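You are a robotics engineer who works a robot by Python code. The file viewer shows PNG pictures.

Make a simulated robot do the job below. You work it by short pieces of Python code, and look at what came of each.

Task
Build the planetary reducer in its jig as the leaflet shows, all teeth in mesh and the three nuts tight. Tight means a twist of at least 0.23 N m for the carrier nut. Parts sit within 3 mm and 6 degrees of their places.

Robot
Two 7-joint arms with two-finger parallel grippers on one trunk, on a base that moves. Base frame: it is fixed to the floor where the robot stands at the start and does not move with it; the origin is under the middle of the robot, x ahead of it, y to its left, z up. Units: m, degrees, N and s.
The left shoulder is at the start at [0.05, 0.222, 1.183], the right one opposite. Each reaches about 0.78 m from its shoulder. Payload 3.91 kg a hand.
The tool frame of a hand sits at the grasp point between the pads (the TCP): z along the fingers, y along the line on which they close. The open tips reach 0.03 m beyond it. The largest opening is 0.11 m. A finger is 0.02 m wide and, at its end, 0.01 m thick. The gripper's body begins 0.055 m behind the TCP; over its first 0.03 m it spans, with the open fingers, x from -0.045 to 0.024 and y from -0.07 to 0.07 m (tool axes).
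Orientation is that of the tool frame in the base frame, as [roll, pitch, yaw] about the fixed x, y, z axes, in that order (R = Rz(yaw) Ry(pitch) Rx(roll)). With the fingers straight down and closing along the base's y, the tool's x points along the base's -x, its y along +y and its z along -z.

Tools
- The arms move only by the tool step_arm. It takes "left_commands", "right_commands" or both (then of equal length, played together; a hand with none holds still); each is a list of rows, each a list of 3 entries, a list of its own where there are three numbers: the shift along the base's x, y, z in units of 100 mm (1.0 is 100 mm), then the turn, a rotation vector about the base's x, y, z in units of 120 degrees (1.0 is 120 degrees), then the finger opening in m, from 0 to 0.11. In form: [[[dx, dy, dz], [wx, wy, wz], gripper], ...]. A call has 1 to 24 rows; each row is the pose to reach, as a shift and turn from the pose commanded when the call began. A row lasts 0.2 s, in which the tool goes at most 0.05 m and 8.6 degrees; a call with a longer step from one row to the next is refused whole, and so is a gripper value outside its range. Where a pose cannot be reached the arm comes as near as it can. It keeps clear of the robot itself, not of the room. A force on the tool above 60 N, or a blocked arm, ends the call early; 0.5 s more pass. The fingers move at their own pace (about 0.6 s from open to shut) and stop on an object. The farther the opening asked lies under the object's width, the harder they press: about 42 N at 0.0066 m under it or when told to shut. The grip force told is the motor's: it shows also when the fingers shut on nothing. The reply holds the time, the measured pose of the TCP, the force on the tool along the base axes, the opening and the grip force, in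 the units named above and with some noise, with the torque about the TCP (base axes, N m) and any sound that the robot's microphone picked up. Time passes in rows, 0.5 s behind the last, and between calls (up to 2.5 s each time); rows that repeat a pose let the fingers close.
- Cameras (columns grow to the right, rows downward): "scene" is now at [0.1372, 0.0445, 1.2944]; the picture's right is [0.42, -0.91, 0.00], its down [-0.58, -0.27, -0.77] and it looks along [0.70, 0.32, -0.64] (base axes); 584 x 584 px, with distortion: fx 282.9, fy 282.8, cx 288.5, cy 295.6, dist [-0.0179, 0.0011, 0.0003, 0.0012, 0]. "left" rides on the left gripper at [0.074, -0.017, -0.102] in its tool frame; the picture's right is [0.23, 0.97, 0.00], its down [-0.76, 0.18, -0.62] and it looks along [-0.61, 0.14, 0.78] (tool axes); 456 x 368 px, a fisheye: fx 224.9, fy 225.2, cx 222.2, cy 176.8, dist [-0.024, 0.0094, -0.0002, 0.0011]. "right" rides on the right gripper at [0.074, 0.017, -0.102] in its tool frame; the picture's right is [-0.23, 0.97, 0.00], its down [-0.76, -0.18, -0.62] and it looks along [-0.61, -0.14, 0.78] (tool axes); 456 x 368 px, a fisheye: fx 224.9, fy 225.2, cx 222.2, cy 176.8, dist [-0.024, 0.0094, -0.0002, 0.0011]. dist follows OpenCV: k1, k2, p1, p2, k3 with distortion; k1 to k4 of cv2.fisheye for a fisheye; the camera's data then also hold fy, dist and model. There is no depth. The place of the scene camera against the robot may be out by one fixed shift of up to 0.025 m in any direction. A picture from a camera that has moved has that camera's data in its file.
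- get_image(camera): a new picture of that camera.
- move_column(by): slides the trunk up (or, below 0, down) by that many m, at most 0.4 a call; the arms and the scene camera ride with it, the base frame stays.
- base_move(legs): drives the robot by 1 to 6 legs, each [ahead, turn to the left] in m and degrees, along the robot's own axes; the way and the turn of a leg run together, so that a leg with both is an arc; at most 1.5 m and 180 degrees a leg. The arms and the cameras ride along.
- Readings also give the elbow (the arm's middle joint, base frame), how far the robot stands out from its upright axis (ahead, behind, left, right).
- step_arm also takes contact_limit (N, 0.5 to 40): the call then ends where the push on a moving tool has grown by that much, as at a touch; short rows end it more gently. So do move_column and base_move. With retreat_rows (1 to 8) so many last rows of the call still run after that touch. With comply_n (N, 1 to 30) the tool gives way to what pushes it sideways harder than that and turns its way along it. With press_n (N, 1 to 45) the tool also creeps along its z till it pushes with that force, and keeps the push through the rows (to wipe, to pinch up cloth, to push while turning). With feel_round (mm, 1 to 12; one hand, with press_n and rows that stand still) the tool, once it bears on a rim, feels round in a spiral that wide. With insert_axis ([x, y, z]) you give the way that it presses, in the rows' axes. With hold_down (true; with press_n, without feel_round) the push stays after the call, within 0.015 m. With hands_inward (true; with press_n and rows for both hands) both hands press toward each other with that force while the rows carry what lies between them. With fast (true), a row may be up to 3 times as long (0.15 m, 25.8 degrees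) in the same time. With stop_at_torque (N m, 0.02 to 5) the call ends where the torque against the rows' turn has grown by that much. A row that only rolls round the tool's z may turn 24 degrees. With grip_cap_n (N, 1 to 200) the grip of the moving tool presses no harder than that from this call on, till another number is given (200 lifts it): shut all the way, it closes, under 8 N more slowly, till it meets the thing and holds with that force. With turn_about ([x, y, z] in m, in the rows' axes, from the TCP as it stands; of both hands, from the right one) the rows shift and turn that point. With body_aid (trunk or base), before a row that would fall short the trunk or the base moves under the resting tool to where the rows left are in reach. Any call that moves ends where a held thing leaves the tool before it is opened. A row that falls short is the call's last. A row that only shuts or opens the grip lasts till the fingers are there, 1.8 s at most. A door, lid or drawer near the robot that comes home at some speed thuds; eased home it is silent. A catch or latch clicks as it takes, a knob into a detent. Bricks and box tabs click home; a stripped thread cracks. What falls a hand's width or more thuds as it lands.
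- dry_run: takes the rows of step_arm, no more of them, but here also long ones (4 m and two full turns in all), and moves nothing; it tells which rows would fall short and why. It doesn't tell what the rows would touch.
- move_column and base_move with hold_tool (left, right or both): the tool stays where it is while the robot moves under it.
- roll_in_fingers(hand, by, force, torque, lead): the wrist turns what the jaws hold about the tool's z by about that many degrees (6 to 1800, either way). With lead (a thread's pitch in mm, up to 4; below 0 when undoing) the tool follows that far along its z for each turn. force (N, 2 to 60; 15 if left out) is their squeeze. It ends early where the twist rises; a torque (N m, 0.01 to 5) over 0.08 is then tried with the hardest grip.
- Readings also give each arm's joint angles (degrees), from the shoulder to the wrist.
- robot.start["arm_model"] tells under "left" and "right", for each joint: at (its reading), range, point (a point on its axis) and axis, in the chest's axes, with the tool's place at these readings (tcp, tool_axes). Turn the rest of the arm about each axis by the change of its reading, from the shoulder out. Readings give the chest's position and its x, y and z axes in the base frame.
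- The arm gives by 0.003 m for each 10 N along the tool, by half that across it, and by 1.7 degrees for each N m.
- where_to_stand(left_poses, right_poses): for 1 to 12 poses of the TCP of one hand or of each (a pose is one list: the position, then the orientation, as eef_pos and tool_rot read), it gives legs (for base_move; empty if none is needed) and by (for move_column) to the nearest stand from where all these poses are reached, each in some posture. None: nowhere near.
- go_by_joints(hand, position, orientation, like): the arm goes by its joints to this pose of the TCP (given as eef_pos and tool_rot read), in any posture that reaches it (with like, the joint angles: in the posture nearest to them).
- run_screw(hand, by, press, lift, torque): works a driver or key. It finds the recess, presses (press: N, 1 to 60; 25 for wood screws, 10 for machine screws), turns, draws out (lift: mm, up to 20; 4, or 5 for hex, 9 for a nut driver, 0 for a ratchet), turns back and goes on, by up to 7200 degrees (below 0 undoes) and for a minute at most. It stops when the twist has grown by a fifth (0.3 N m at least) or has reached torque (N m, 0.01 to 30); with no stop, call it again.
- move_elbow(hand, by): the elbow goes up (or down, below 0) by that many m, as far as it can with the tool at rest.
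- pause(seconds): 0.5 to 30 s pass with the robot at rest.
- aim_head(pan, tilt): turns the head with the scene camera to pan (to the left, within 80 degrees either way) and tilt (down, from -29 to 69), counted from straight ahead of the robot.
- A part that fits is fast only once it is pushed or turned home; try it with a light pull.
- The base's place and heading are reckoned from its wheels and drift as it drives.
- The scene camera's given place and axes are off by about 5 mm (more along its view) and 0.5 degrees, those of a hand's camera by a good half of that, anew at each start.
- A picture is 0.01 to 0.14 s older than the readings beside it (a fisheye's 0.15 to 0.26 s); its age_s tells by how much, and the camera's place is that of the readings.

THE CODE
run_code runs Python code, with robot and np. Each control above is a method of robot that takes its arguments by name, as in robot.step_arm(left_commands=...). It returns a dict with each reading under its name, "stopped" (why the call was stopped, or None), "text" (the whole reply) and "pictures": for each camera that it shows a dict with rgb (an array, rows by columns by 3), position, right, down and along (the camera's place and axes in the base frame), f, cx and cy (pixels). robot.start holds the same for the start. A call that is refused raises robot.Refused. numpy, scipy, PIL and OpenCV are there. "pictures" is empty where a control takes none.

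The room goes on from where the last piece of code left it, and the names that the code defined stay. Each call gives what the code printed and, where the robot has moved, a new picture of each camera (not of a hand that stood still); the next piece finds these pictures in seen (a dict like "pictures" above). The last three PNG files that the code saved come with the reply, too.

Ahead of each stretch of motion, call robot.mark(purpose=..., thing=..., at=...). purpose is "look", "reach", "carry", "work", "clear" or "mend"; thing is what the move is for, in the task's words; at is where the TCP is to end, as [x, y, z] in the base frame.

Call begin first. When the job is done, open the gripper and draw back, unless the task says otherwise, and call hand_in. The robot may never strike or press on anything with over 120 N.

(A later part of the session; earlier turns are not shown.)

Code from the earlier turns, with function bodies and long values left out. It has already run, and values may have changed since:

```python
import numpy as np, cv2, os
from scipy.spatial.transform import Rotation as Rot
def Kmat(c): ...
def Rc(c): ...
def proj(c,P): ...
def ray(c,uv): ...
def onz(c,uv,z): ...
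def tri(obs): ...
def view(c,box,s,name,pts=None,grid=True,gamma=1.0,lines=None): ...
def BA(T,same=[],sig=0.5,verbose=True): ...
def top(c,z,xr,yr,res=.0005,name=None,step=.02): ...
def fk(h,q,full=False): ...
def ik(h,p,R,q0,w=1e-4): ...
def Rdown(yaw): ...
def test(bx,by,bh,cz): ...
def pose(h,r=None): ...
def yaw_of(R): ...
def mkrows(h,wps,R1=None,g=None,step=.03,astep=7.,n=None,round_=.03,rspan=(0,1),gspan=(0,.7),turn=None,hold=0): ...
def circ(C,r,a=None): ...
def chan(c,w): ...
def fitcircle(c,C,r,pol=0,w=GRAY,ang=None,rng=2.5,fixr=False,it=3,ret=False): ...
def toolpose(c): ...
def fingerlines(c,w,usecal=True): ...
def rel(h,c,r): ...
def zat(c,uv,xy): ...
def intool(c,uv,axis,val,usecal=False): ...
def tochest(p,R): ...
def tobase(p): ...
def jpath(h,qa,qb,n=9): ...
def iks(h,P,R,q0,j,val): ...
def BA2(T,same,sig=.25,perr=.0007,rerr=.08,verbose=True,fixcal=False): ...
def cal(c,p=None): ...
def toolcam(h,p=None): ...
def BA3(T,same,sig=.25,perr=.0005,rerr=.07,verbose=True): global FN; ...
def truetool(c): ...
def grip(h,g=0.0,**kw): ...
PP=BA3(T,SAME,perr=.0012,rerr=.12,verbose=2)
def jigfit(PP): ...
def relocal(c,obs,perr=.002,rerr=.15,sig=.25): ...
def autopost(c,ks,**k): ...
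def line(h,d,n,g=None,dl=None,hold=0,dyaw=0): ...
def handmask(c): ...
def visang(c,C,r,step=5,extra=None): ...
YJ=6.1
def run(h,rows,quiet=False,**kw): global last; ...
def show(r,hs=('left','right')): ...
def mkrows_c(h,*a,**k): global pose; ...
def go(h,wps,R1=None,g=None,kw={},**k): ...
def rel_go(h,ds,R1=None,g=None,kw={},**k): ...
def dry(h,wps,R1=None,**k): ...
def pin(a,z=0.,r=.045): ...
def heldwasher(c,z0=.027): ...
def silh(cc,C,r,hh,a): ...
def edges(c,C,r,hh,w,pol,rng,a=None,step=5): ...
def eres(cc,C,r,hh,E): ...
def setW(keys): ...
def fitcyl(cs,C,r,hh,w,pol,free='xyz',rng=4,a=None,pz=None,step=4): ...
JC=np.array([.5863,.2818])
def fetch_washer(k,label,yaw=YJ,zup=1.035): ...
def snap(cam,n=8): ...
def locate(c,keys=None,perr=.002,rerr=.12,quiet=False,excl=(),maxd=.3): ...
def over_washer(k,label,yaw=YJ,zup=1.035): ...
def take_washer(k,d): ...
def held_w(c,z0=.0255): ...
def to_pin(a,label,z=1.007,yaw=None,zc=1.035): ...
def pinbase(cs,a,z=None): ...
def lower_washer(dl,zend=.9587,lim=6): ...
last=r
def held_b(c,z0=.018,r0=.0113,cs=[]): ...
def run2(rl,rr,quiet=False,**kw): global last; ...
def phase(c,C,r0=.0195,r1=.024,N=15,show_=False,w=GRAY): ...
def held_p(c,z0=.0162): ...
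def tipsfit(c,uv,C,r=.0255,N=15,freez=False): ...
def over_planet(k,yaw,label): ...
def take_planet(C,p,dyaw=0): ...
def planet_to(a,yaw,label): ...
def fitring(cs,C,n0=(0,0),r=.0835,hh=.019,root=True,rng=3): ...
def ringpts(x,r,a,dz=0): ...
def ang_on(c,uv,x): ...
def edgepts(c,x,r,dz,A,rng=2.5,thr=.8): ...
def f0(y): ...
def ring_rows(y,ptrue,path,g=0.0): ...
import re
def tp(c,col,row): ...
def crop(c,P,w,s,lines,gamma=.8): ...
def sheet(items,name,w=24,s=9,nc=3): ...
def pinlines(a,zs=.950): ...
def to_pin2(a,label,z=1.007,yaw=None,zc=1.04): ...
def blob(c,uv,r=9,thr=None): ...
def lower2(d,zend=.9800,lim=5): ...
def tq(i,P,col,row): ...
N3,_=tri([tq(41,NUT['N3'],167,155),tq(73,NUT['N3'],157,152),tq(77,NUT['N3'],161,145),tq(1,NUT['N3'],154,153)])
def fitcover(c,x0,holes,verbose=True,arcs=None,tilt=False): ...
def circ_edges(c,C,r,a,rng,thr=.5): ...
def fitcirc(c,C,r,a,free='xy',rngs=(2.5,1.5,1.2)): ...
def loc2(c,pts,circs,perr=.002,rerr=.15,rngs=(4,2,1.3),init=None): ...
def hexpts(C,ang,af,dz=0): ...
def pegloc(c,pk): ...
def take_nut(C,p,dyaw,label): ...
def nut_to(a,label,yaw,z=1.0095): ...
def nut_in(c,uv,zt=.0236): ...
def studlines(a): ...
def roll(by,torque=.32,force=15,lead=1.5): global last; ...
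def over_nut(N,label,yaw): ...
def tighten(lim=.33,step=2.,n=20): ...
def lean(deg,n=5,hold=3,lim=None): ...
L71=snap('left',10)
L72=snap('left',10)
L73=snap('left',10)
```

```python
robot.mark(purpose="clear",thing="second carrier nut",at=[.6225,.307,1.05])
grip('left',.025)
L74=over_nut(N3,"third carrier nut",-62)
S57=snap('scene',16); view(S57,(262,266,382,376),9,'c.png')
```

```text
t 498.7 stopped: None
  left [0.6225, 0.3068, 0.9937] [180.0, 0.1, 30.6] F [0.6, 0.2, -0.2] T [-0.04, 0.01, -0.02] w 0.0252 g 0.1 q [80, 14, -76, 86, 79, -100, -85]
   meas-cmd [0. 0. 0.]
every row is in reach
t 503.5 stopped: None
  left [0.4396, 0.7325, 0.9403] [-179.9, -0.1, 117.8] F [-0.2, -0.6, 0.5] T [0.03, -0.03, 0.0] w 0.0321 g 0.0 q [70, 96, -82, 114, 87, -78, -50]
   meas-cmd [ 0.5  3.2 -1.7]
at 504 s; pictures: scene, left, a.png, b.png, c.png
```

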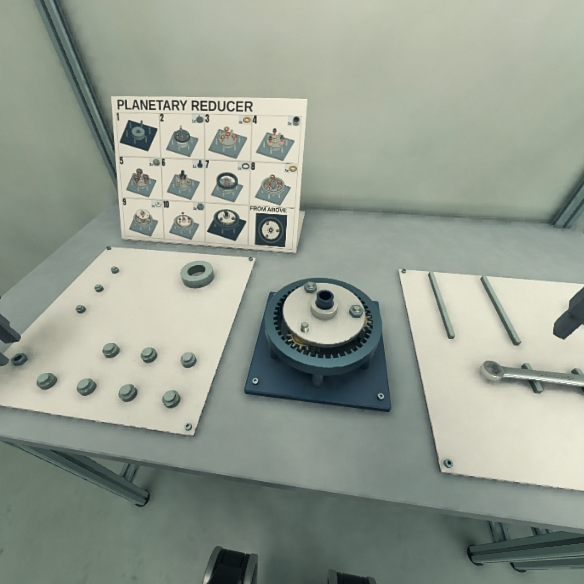

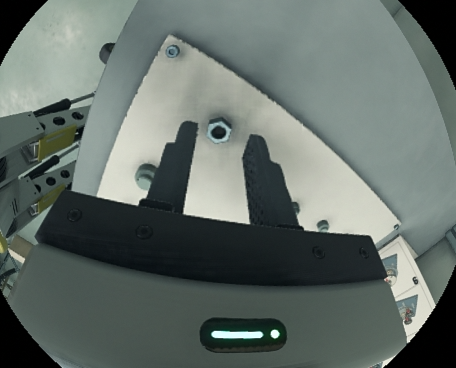

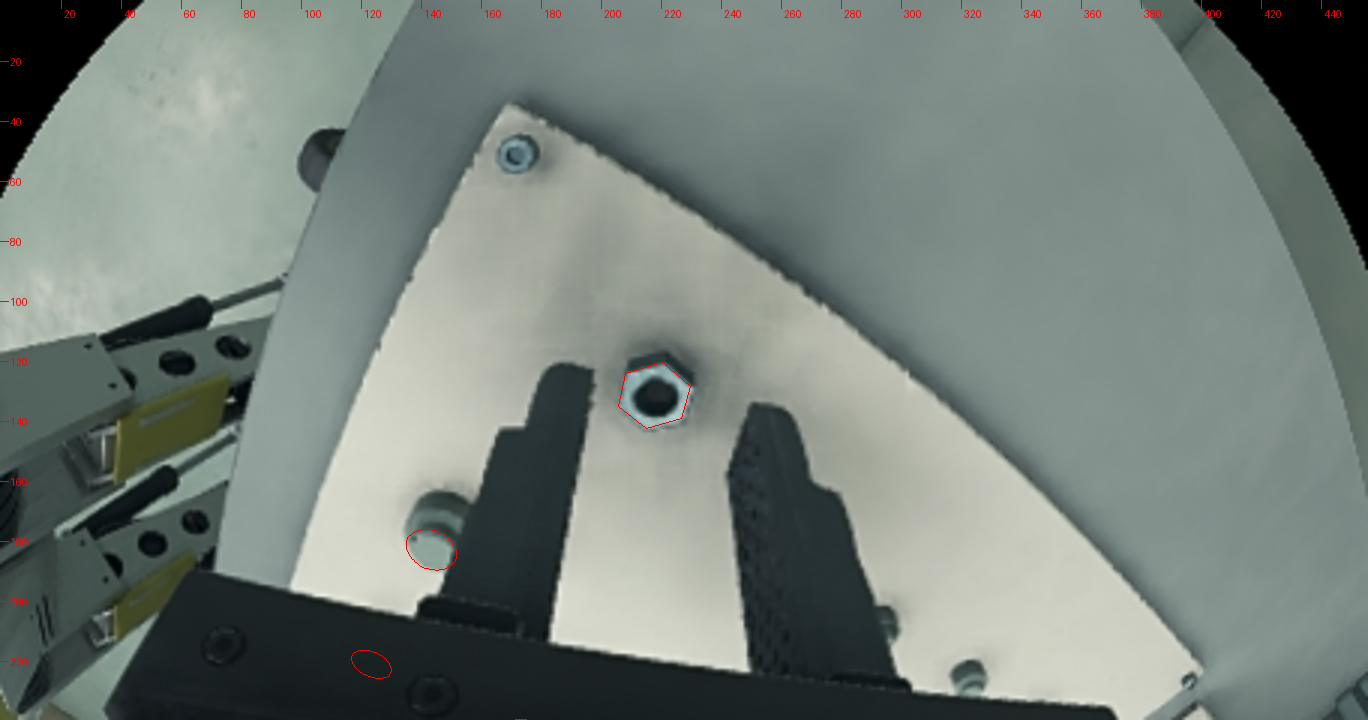

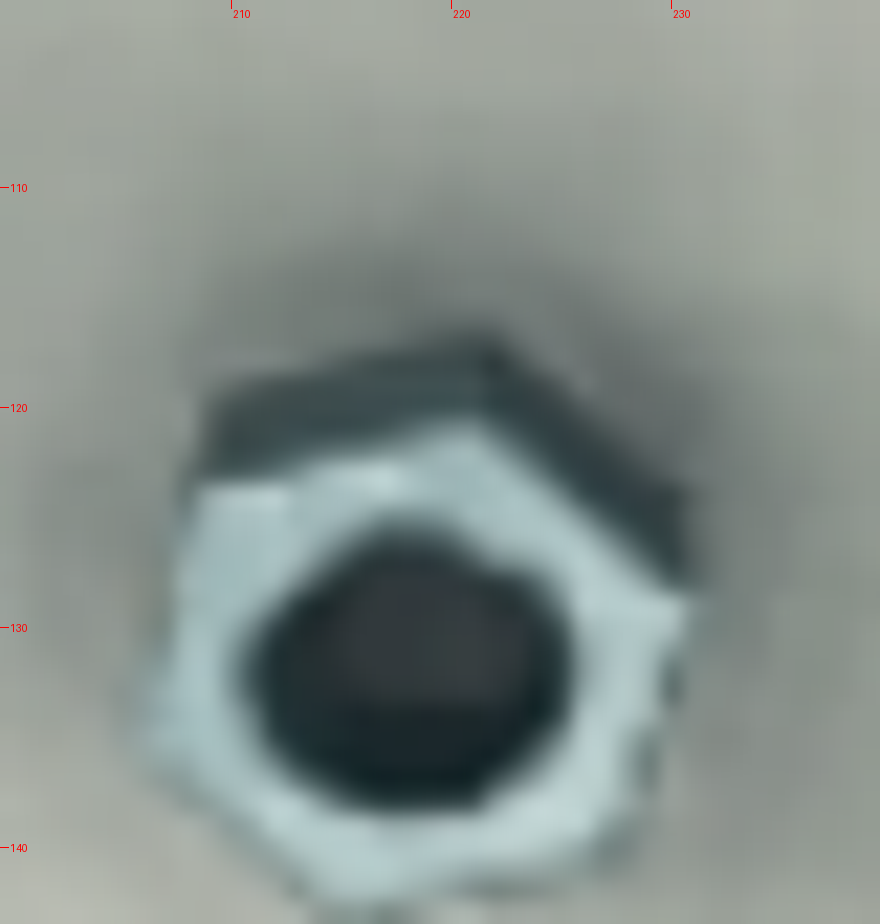

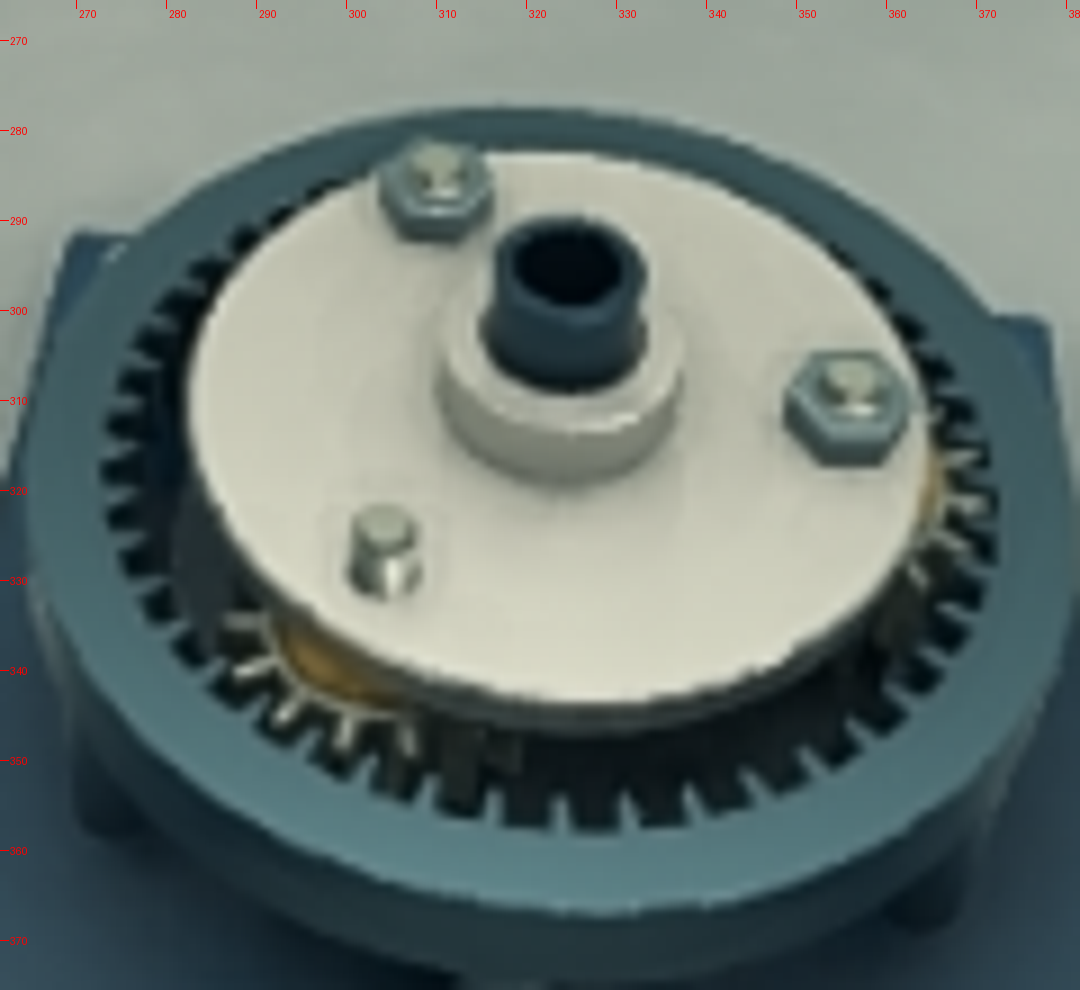

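```python
p,R=truetool(L74)
x,res,n=fitcirc(L74,N3,.0054,np.arange(0,360,10.),'xy'); print(x,res,n,p)
take_nut(x[:3]+R@[0,-.0003,0]+[0,.0006,.0004],p,0,"third carrier nut")
nut_to(148.8,"third carrier nut",35)
L75=snap('left',16); L75['err']=np.zeros(6); cc=cal(L75)
view(L75,(80,0,380,220),4,'a.png',gamma=.9,lines=[proj(cc,circ(pin(b-1.2,.9715),.004)) for b in(30,150,270)]+[proj(cc,circ(PP[k],.0045)) for k in('JNR','JFR','JFL','JNL')])
view(L75,(195,110,247,165),18,'b.png',gamma=.8)
```

```text
[0.4404 0.7288 0.8926 0.0054] 0.22 36 [0.4396 0.7325 0.9403]
to go [  0.513   -3.1908 -23.7437]
t 504.6 stopped: None
  left [0.4403, 0.7266, 0.9181] [-179.9, -0.1, 117.7] F [0.0, -0.9, 0.4] T [0.01, -0.02, 0.02] w 0.0321 g 0.0 q [67, 95, -84, 113, 85, -75, -49]
   meas-cmd [ 0.7  0.5 -0.2]
t 505.2 stopped: None
  left [0.4402, 0.7267, 0.918] [-179.8, 0.0, 118.2] F [-0.4, 0.8, -0.1] T [-0.02, -0.02, -0.01] w 0.016 g 41.9 q [67, 95, -84, 113, 85, -74, -48]
   meas-cmd [ 0.6  0.6 -0.3]
t 510.2 stopped: None
  left [0.5432, 0.3029, 1.012] [-179.8, -0.1, -145.1] F [0.0, 0.7, -0.2] T [0.01, 0.0, 0.0] w 0.016 g 41.8 q [86, 19, -83, 106, 88, -96, 115]
   meas-cmd [-1.6  0.6  0.6]
at 510 s; pictures: scene, left, a.png, b.png
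```

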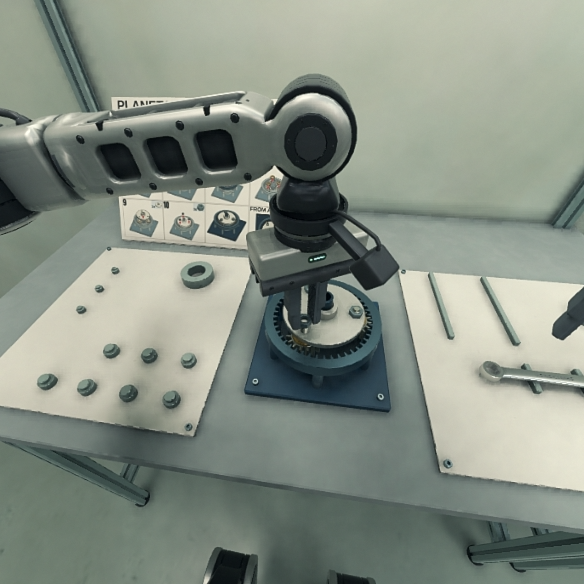

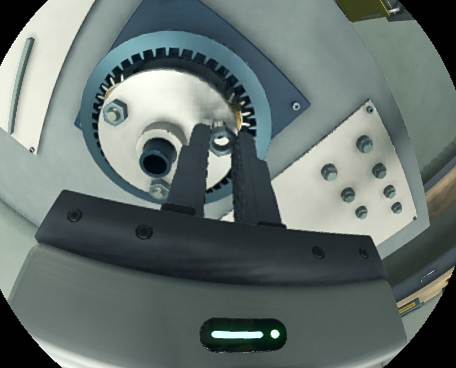

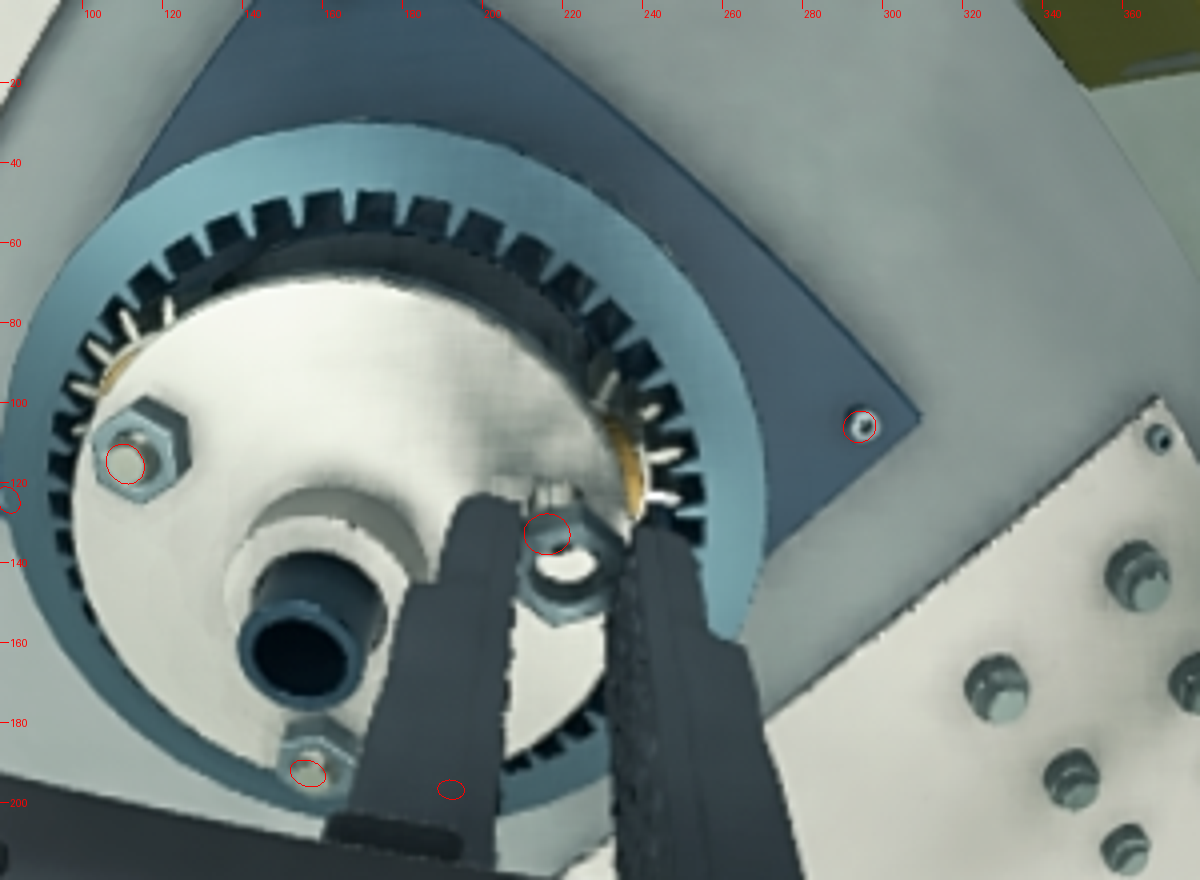

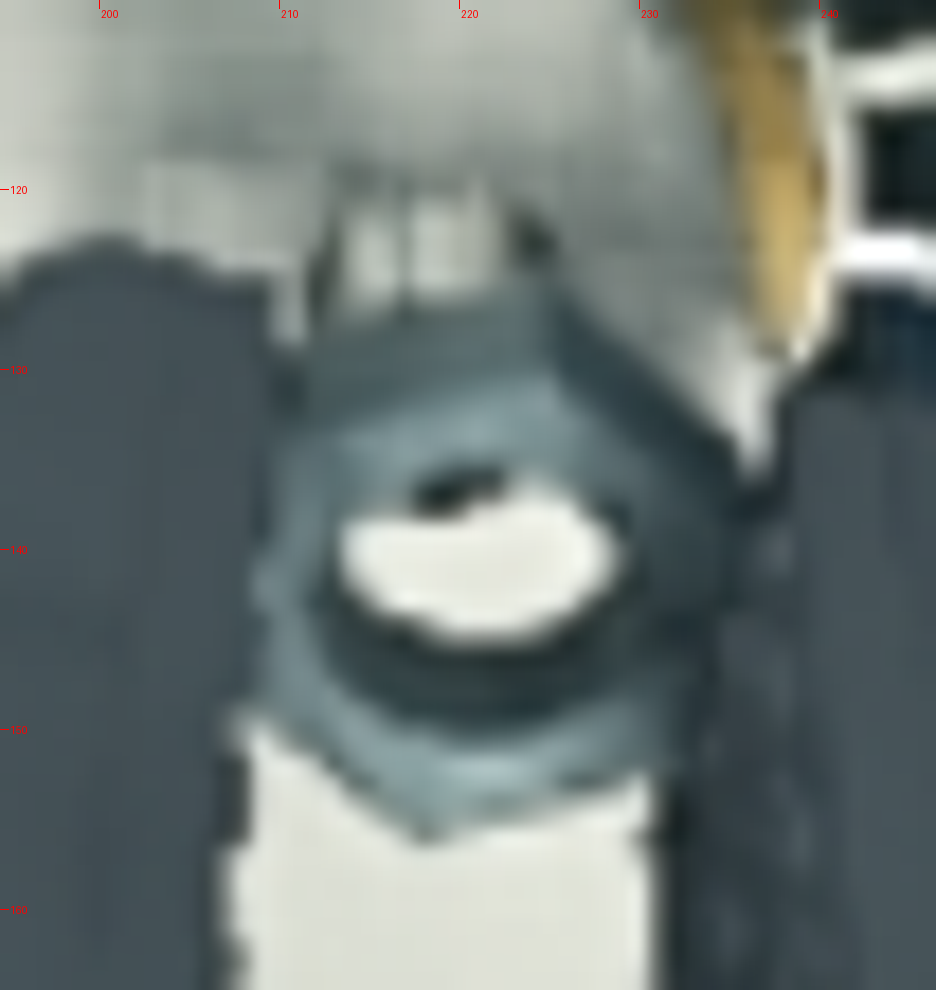

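```python
sheet([(L75,pin(a-1.2,.970),[circ(pin(a-1.2,.9715),.004)]) for a in(270,30)]+[(L75,PP[k],[circ(PP[k],.0045)]) for k in('JNL','LmNR')],'c.png',w=16,s=16,nc=2)
loc2(L75,[(PP['JNL'],(295,105.6)),(PP['LmNR'],(369.3,108.8)),(PP['w5'],(329.8,174.3)),(PP['w1'],(365,146.3))],[])
cc=cal(L75)
for a,uv,z in((270,(111,115.3),.9715),(30,(157,193),.9715),(150,(218.4,125.5),.9618)):
    P=onz(cc,[uv],z)[0]; print(a,(P-pin(a,z))*1000,np.degrees(np.arctan2(P[1]-JC[1],P[0]-JC[0]))%360-YJ)
p,R=truetool(L75); print(p,np.round(Rot.from_matrix(R).as_euler('xyz',degrees=True),2))
uv=[(225.3,130.6),(235.2,139.8),(231.9,152),(218,156.2),(208.3,148.6),(210.3,134)]
for zt in(.0236,.025): m=nut_in(L75,uv,zt); print('off',(pin(148.8)-m)[:2]*1000)
yw=yaw_of(R)
view(L75,(195,110,247,165),18,'b.png',gamma=.8,lines=[proj(cc,L) for L in studlines(148.8)+[hexpts(m,yw,.016),hexpts(m,yw,.016,-.007)]])
```

```text
loc2 [ 0.9 -0.9  2.4] [-0.09  0.01  0.03] pts [-0.12 -0.48 -0.86  0.56  0.13  0.28  0.68 -0.12] edges [] 
270 [ 1.5307 -0.9977  0.    ] 271.75728151313933
30 [3.7277 0.0134 0.    ] 27.394110993995113
150 [0.5117 1.0796 0.    ] 148.4787097237189
[0.5442 0.3021 1.0145] [-179.85   -0.01 -145.12]
 nut top [0.543  0.3016 0.9909] in tool [ 1.34  0.36 23.6 ] AF [16.6 15.6 15.7 16.8 15.8 16.9]
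off [ 2.597  -0.7371]
 nut top [0.5435 0.3022 0.9895] in tool [ 0.53  0.55 25.  ] AF [16.8 15.7 15.9 17.  16.  17.1]
off [ 2.038 -1.349]
at 510 s; pictures: c.png, b.png
```

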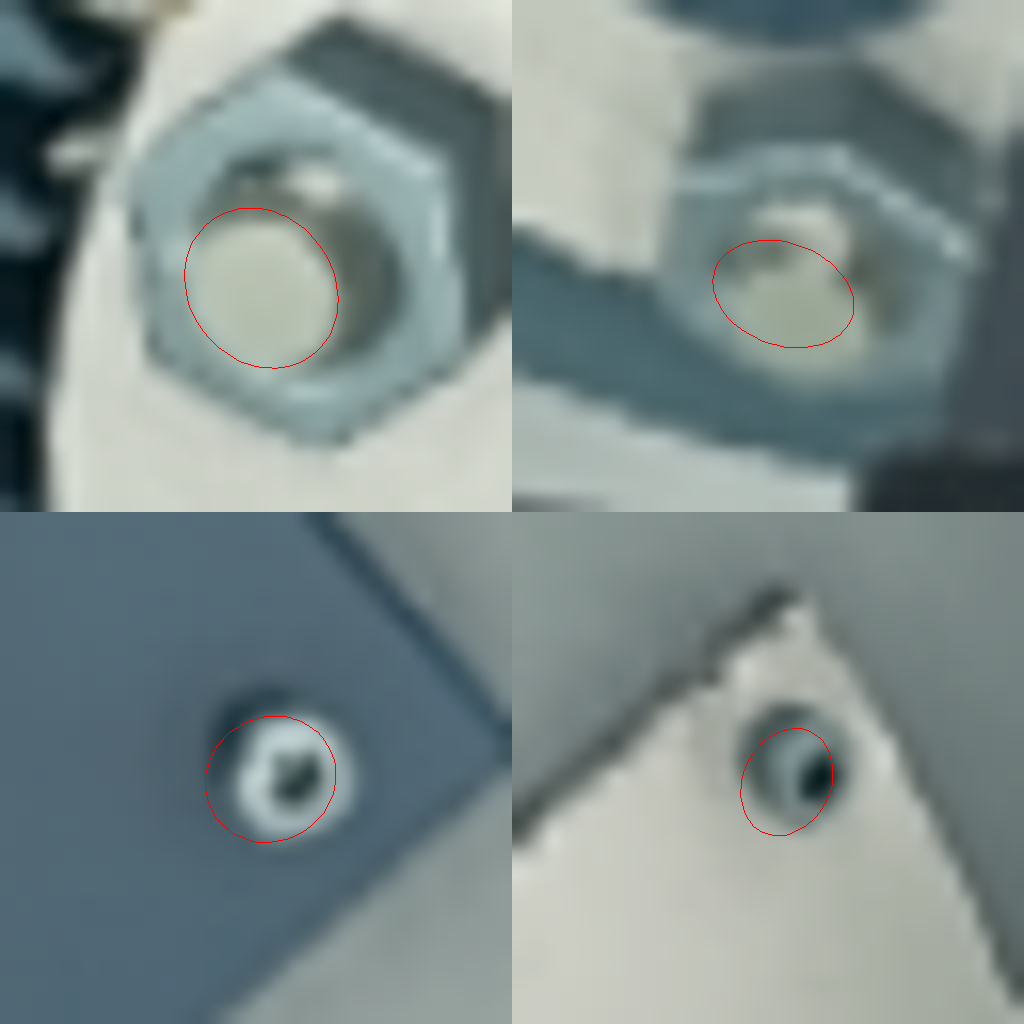

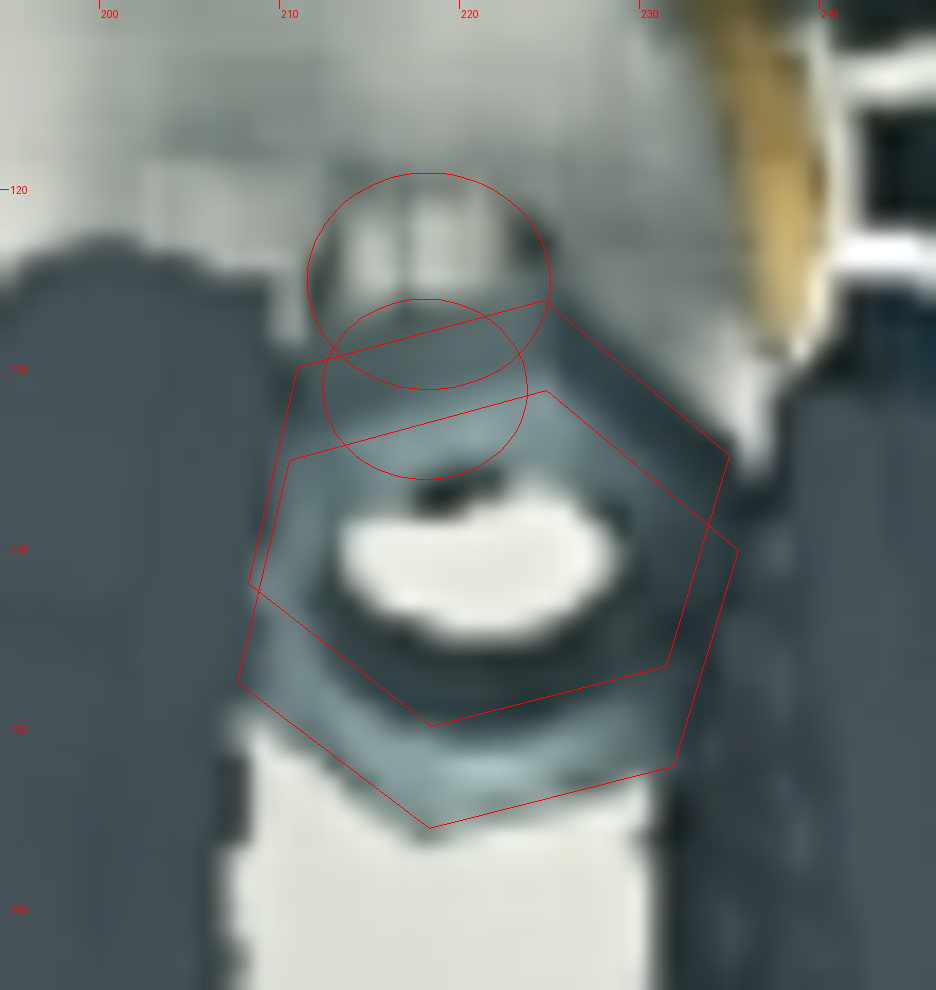

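```python
for da in (-.6,-1.2,-1.8):
    loc2(L75,[(PP['JNL'],(295.3,105.7)),(PP['LmNR'],(369.8,108.5)),(PP['w5'],(329.8,174.3)),(PP['w1'],(365,146.3)),(pin(270+da,.972),(111,115.5)),(pin(30+da,.972),(157.3,193.5)),(pin(150+da,.9612),(218.4,125.5))],[])
    p,R=truetool(L75); print(p)
    for zt in(.0236,.025): m=nut_in(L75,uv,zt); print('   off',(pin(150+da)-m)[:2]*1000)
```

```text
loc2 [ 1.9 -1.1 -0.5] [-0.15  0.3   0.25] pts [-0.12 -0.4  -0.83  0.89  0.47  0.77  1.17  0.11 -0.05  0.18  0.61 -0.3  -0.42 -0.26] edges [] 
[0.5448 0.3024 1.0116]
 nut top [0.5434 0.302  0.988 ] in tool [ 1.34  0.37 23.6 ] AF [16.6 15.5 15.8 16.8 15.8 16.9]
   off [ 1.907  -1.5487]
 nut top [0.544  0.3026 0.9866] in tool [ 0.53  0.55 25.  ] AF [16.8 15.7 16.  17.  16.  17.1]
   off [ 1.3535 -2.1679]
 loc2 [ 1.8 -0.7 -0.6] [-0.1   0.19  0.35] pts [-0.11 -0.53 -0.7   0.61  0.71  0.66  1.39 -0.11  0.06 -0.1   0.11 -0.24 -0.36  0.27] edges [] 
[0.5448 0.3026 1.0116]
 nut top [0.5434 0.3022 0.988 ] in tool [ 1.34  0.37 23.6 ] AF [16.6 15.5 15.8 16.8 15.8 16.9]
   off [ 2.1276 -1.2629]
 nut top [0.544  0.3028 0.9866] in tool [ 0.53  0.55 25.  ] AF [16.8 15.7 15.9 17.  16.  17.1]
   off [ 1.5732 -1.8793]
 loc2 [ 1.5 -0.7 -0.6] [-0.11  0.11  0.44] pts [-0.11 -0.55 -0.65  0.43  0.87  0.56  1.5  -0.27  0.38 -0.17 -0.24 -0.12 -0.19  1.01] edges [] 
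[0.5447 0.3025 1.0116]
 nut top [0.5433 0.3021 0.988 ] in tool [ 1.34  0.37 23.6 ] AF [16.6 15.5 15.8 16.8 15.8 16.9]
   off [ 2.453 -0.737]
 nut top [0.5439 0.3027 0.9866] in tool [ 0.53  0.55 25.  ] AF [16.8 15.7 15.9 17.  16.  17.1]
   off [ 1.8969 -1.3522]
at 510 s; pictures: none, as the robot has not moved
```

```python
r=run('left',line('left',[0,0,-.0145],8,dl=[.0015,-.0012,0]),contact_limit=4)
L76=snap('left',12); L76['err']=np.zeros(6); view(L76,(195,110,247,165),18,'b.png',gamma=.8)
view(L76,(80,0,380,220),4,'a.png',gamma=.9)
```

```text
t 512.1 stopped: stopped in row 7 (left hand): the force on the tool changed by as much as was asked; the commanded pose now lies on the row's line, as far along as the tool got
  left [0.5476, 0.3024, 1.0001] [-179.9, -0.3, -145.2] F [0.3, 0.4, 1.1] T [0.02, 0.0, 0.0] w 0.016 g 41.5 q [85, 19, -84, 105, 87, -96, 115]
   meas-cmd [0. 0. 0.]
at 512 s; pictures: scene, left, b.png, a.png
```

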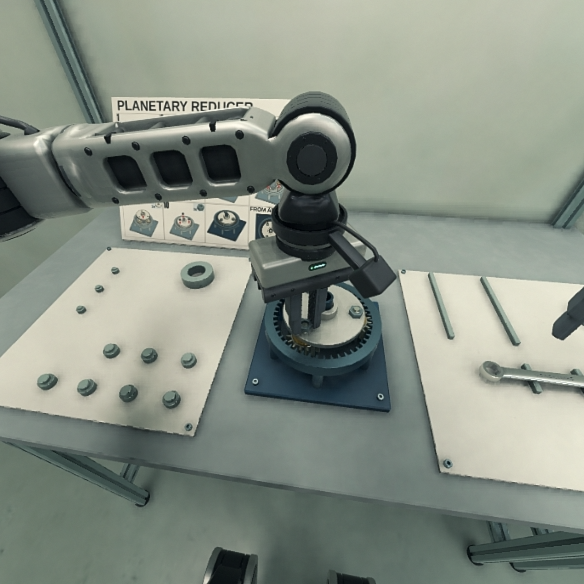

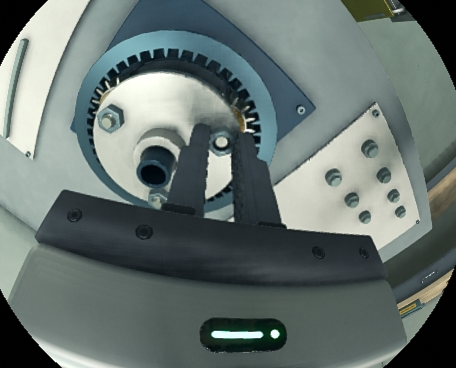

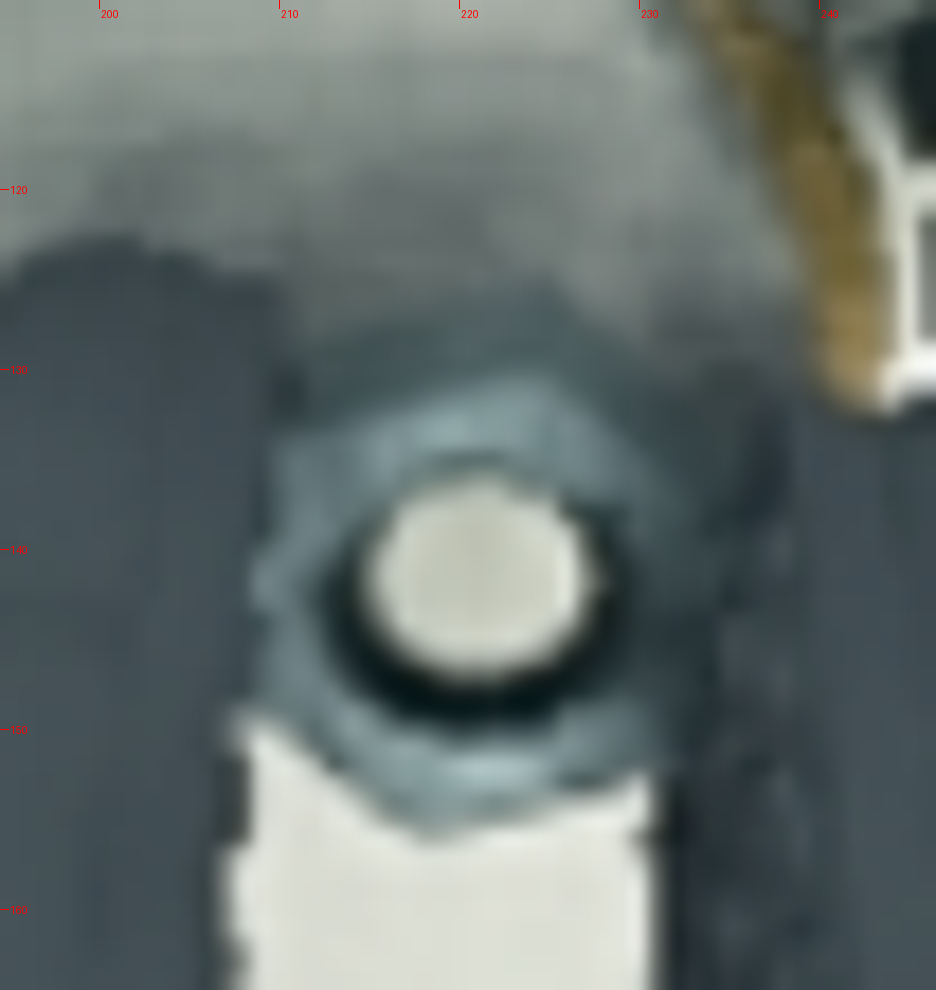

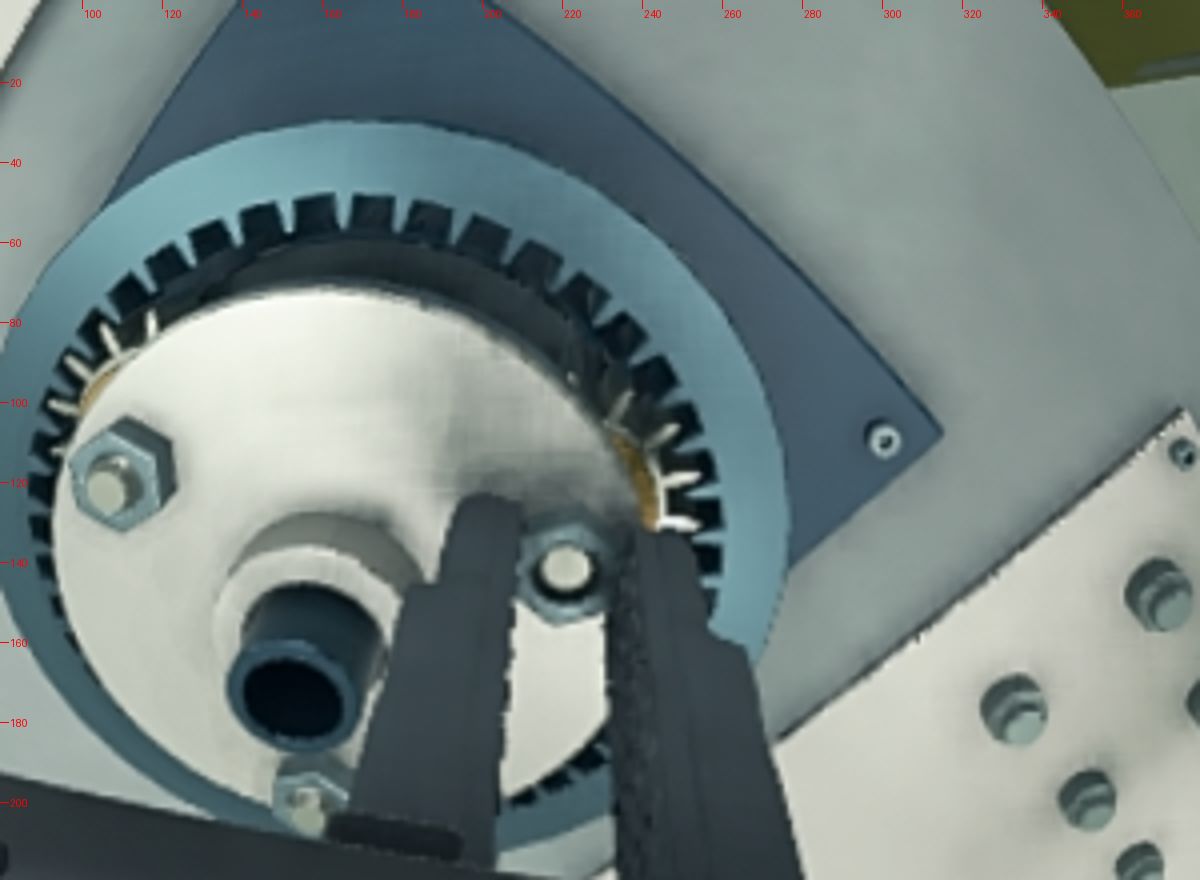

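```python
robot.mark(purpose="work",thing="third carrier nut",at=[.5465,.302,.994])
Rn=pose('left')[1]; ta=(Rn@[.0011,0,0]).tolist()
rows=[[[0,0,0],[0,0,-22.5*k/120],0.0] for k in range(1,13)]
try:
    r=run('left',rows,press_n=4,stop_at_torque=.15,turn_about=ta); TURN=270
except robot.Refused as e:
    print(e)
L77=snap('left',10); L77['err']=np.zeros(6); view(L77,(195,110,247,165),18,'b.png',gamma=.8)
```

```text
t 515.3 stopped: None
  left [0.5446, 0.3036, 0.9994] [180.0, 0.2, -55.2] F [-1.8, 0.2, 3.4] T [0.01, 0.04, 0.03] w 0.016 g 41.8 q [85, 19, -84, 105, 87, -96, -155]
   meas-cmd [0. 0. 0.]
at 515 s; pictures: scene, left, b.png
```

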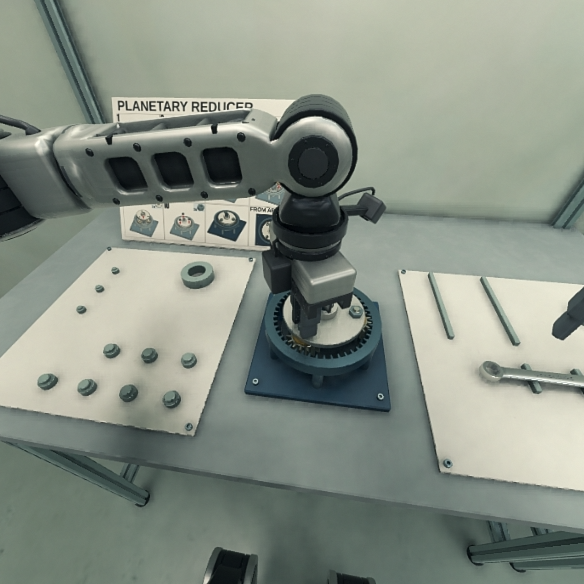

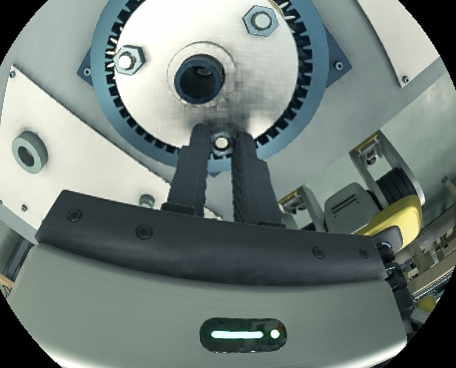

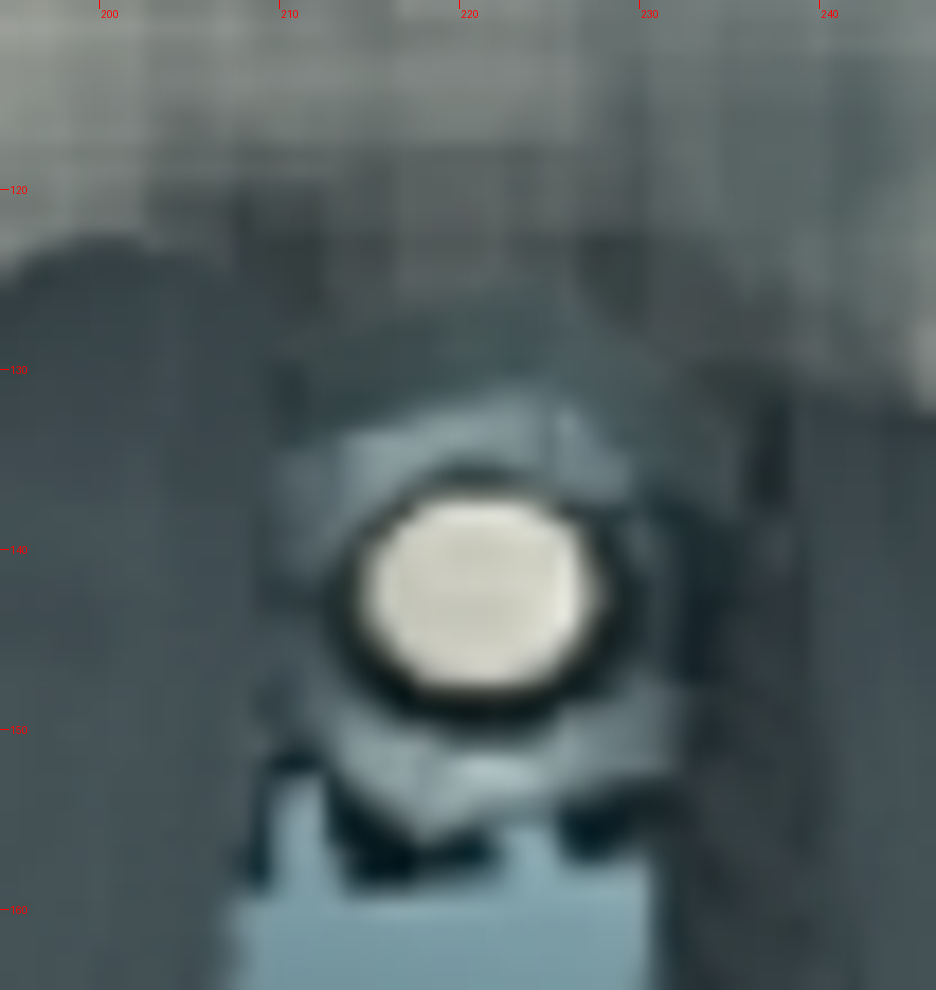

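```python
def regrip(sh=(0,0,0),back=300,g=.024):
    sh=(np.array(sh)*10).tolist(); rows=[[[0,0,0],[0,0,0],g],[sh,[0,0,8/120],g]]
    n=int(np.ceil((back-8)/23.))
    rows+=[[sh,[0,0,(8+(back-8)*k/n)/120],g] for k in range(1,n+1)]
    rows+=[rows[-1],[sh,rows[-1][1],0.0]]
    r=run('left',rows); assert r['stopped'] is None and .0150<r['left_width']<.0168, r['left_width']
    return r
def stroke(deg=300,n=13,lim=.12):
    global TURN
    j0=last['left_joint angles'][6]
    rows=[[[0,0,-.015*deg/360*k/n],[0,0,-deg*k/n/120],0.0] for k in range(1,n+1)]
    r=run('left',rows,stop_at_torque=lim); TURN+=j0-r['left_joint angles'][6]; print('   total turn',round(TURN)); return r
Rn=pose('left')[1]
regrip(Rn@[.0011,0,0]+[-.0002,0,.0018])
c=snap('left',6); view(c,(195,110,247,165),18,'a.png',gamma=.8)
r=stroke()
L78=snap('left',10); view(L78,(195,110,247,165),18,'b.png',gamma=.8)
```

```text
t 519.6 stopped: None
  left [0.546, 0.3025, 1.0001] [179.6, 0.0, -115.0] F [-4.0, 1.4, -0.4] T [0.03, 0.1, -0.03] w 0.016 g 42.5 q [82, 18, -80, 105, 85, -99, 145]
   meas-cmd [ 1.  -0.2 -1.1]
t 522.6 stopped: None
  left [0.5448, 0.3014, 0.9982] [-180.0, 0.3, -55.0] F [-5.2, 0.4, 2.7] T [-0.02, 0.01, 0.02] w 0.016 g 42.0 q [86, 19, -86, 105, 87, -94, -155]
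   meas-cmd [-0.2 -1.3 -1.7]
   total turn 570
at 523 s; pictures: scene, a.png, b.png
```

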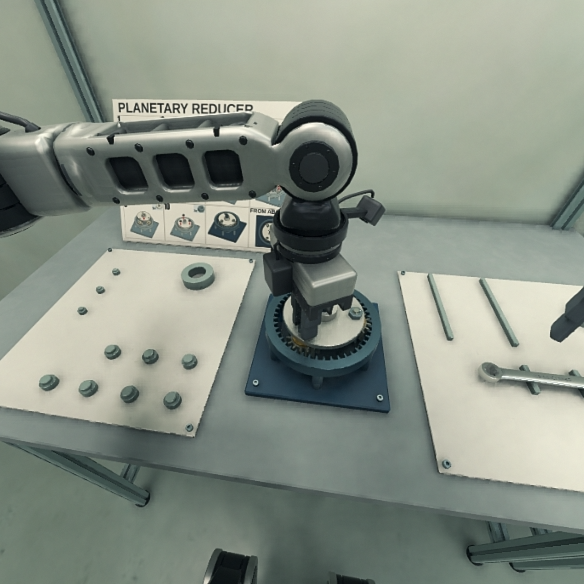

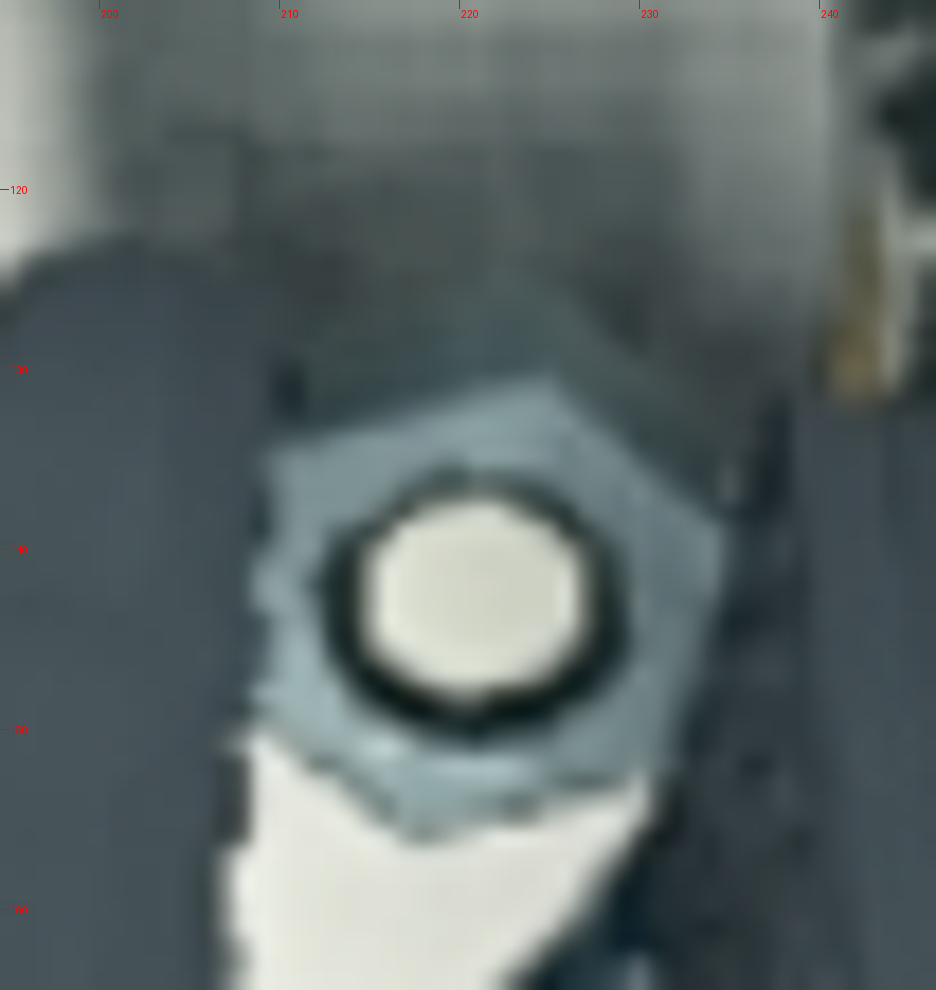

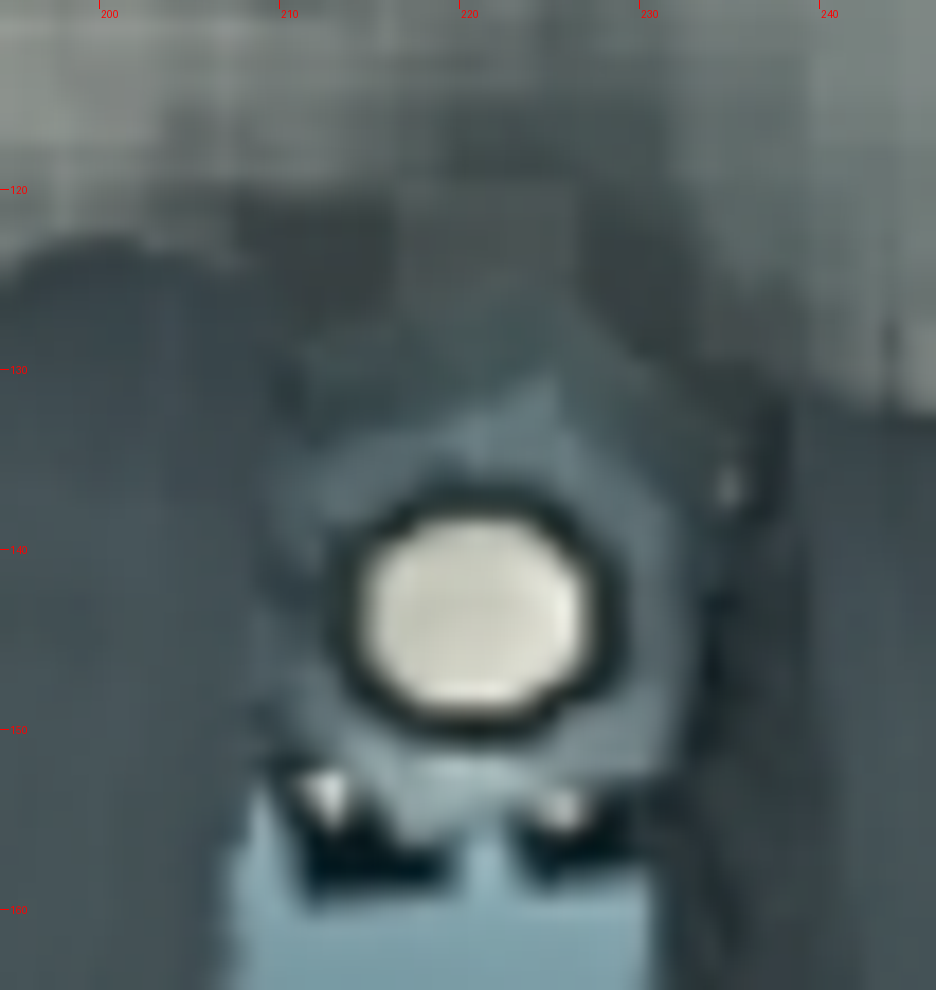

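```python
regrip([-.0010,.0001,0]); r=stroke(); assert r['stopped'] is None
F=np.array(r['left_ft_force']); dl=np.clip(F[:2]*.00012,-.0005,.0005)
regrip([dl[0],dl[1],0]); r=stroke()
L79=snap('left',10); view(L79,(195,110,247,165),18,'b.png',gamma=.8); view(L79,(80,0,380,220),4,'a.png',gamma=.9)
```

```text
t 527.2 stopped: None
  left [0.5452, 0.3017, 0.998] [179.8, 0.2, -115.0] F [0.7, 0.0, 0.2] T [-0.01, -0.02, 0.05] w 0.016 g 41.7 q [79, 18, -78, 105, 82, -101, 145]
   meas-cmd [ 1.2 -1.1 -1.9]
t 530.3 stopped: None
  left [0.5442, 0.3023, 0.9988] [180.0, 0.3, -55.0] F [-2.4, -0.4, 0.7] T [-0.03, -0.01, 0.01] w 0.016 g 41.7 q [85, 19, -86, 105, 87, -94, -155]
   meas-cmd [ 0.2 -0.5  0.1]
   total turn 869
t 534.5 stopped: None
  left [0.5449, 0.3013, 0.9974] [-179.9, 0.2, -114.7] F [1.9, -0.5, 0.6] T [-0.04, -0.01, -0.04] w 0.016 g 42.2 q [79, 18, -78, 105, 82, -101, 145]
   meas-cmd [ 1.2 -1.4 -1.3]
t 537.7 stopped: None
  left [0.5455, 0.3019, 0.9955] [-179.8, 0.0, -55.1] F [0.2, 0.3, -1.5] T [0.02, 0.03, 0.03] w 0.016 g 42.0 q [85, 19, -86, 105, 86, -94, -155]
   meas-cmd [ 1.8 -0.8 -1.9]
   total turn 1169
at 538 s; pictures: scene, left, b.png, a.png
```

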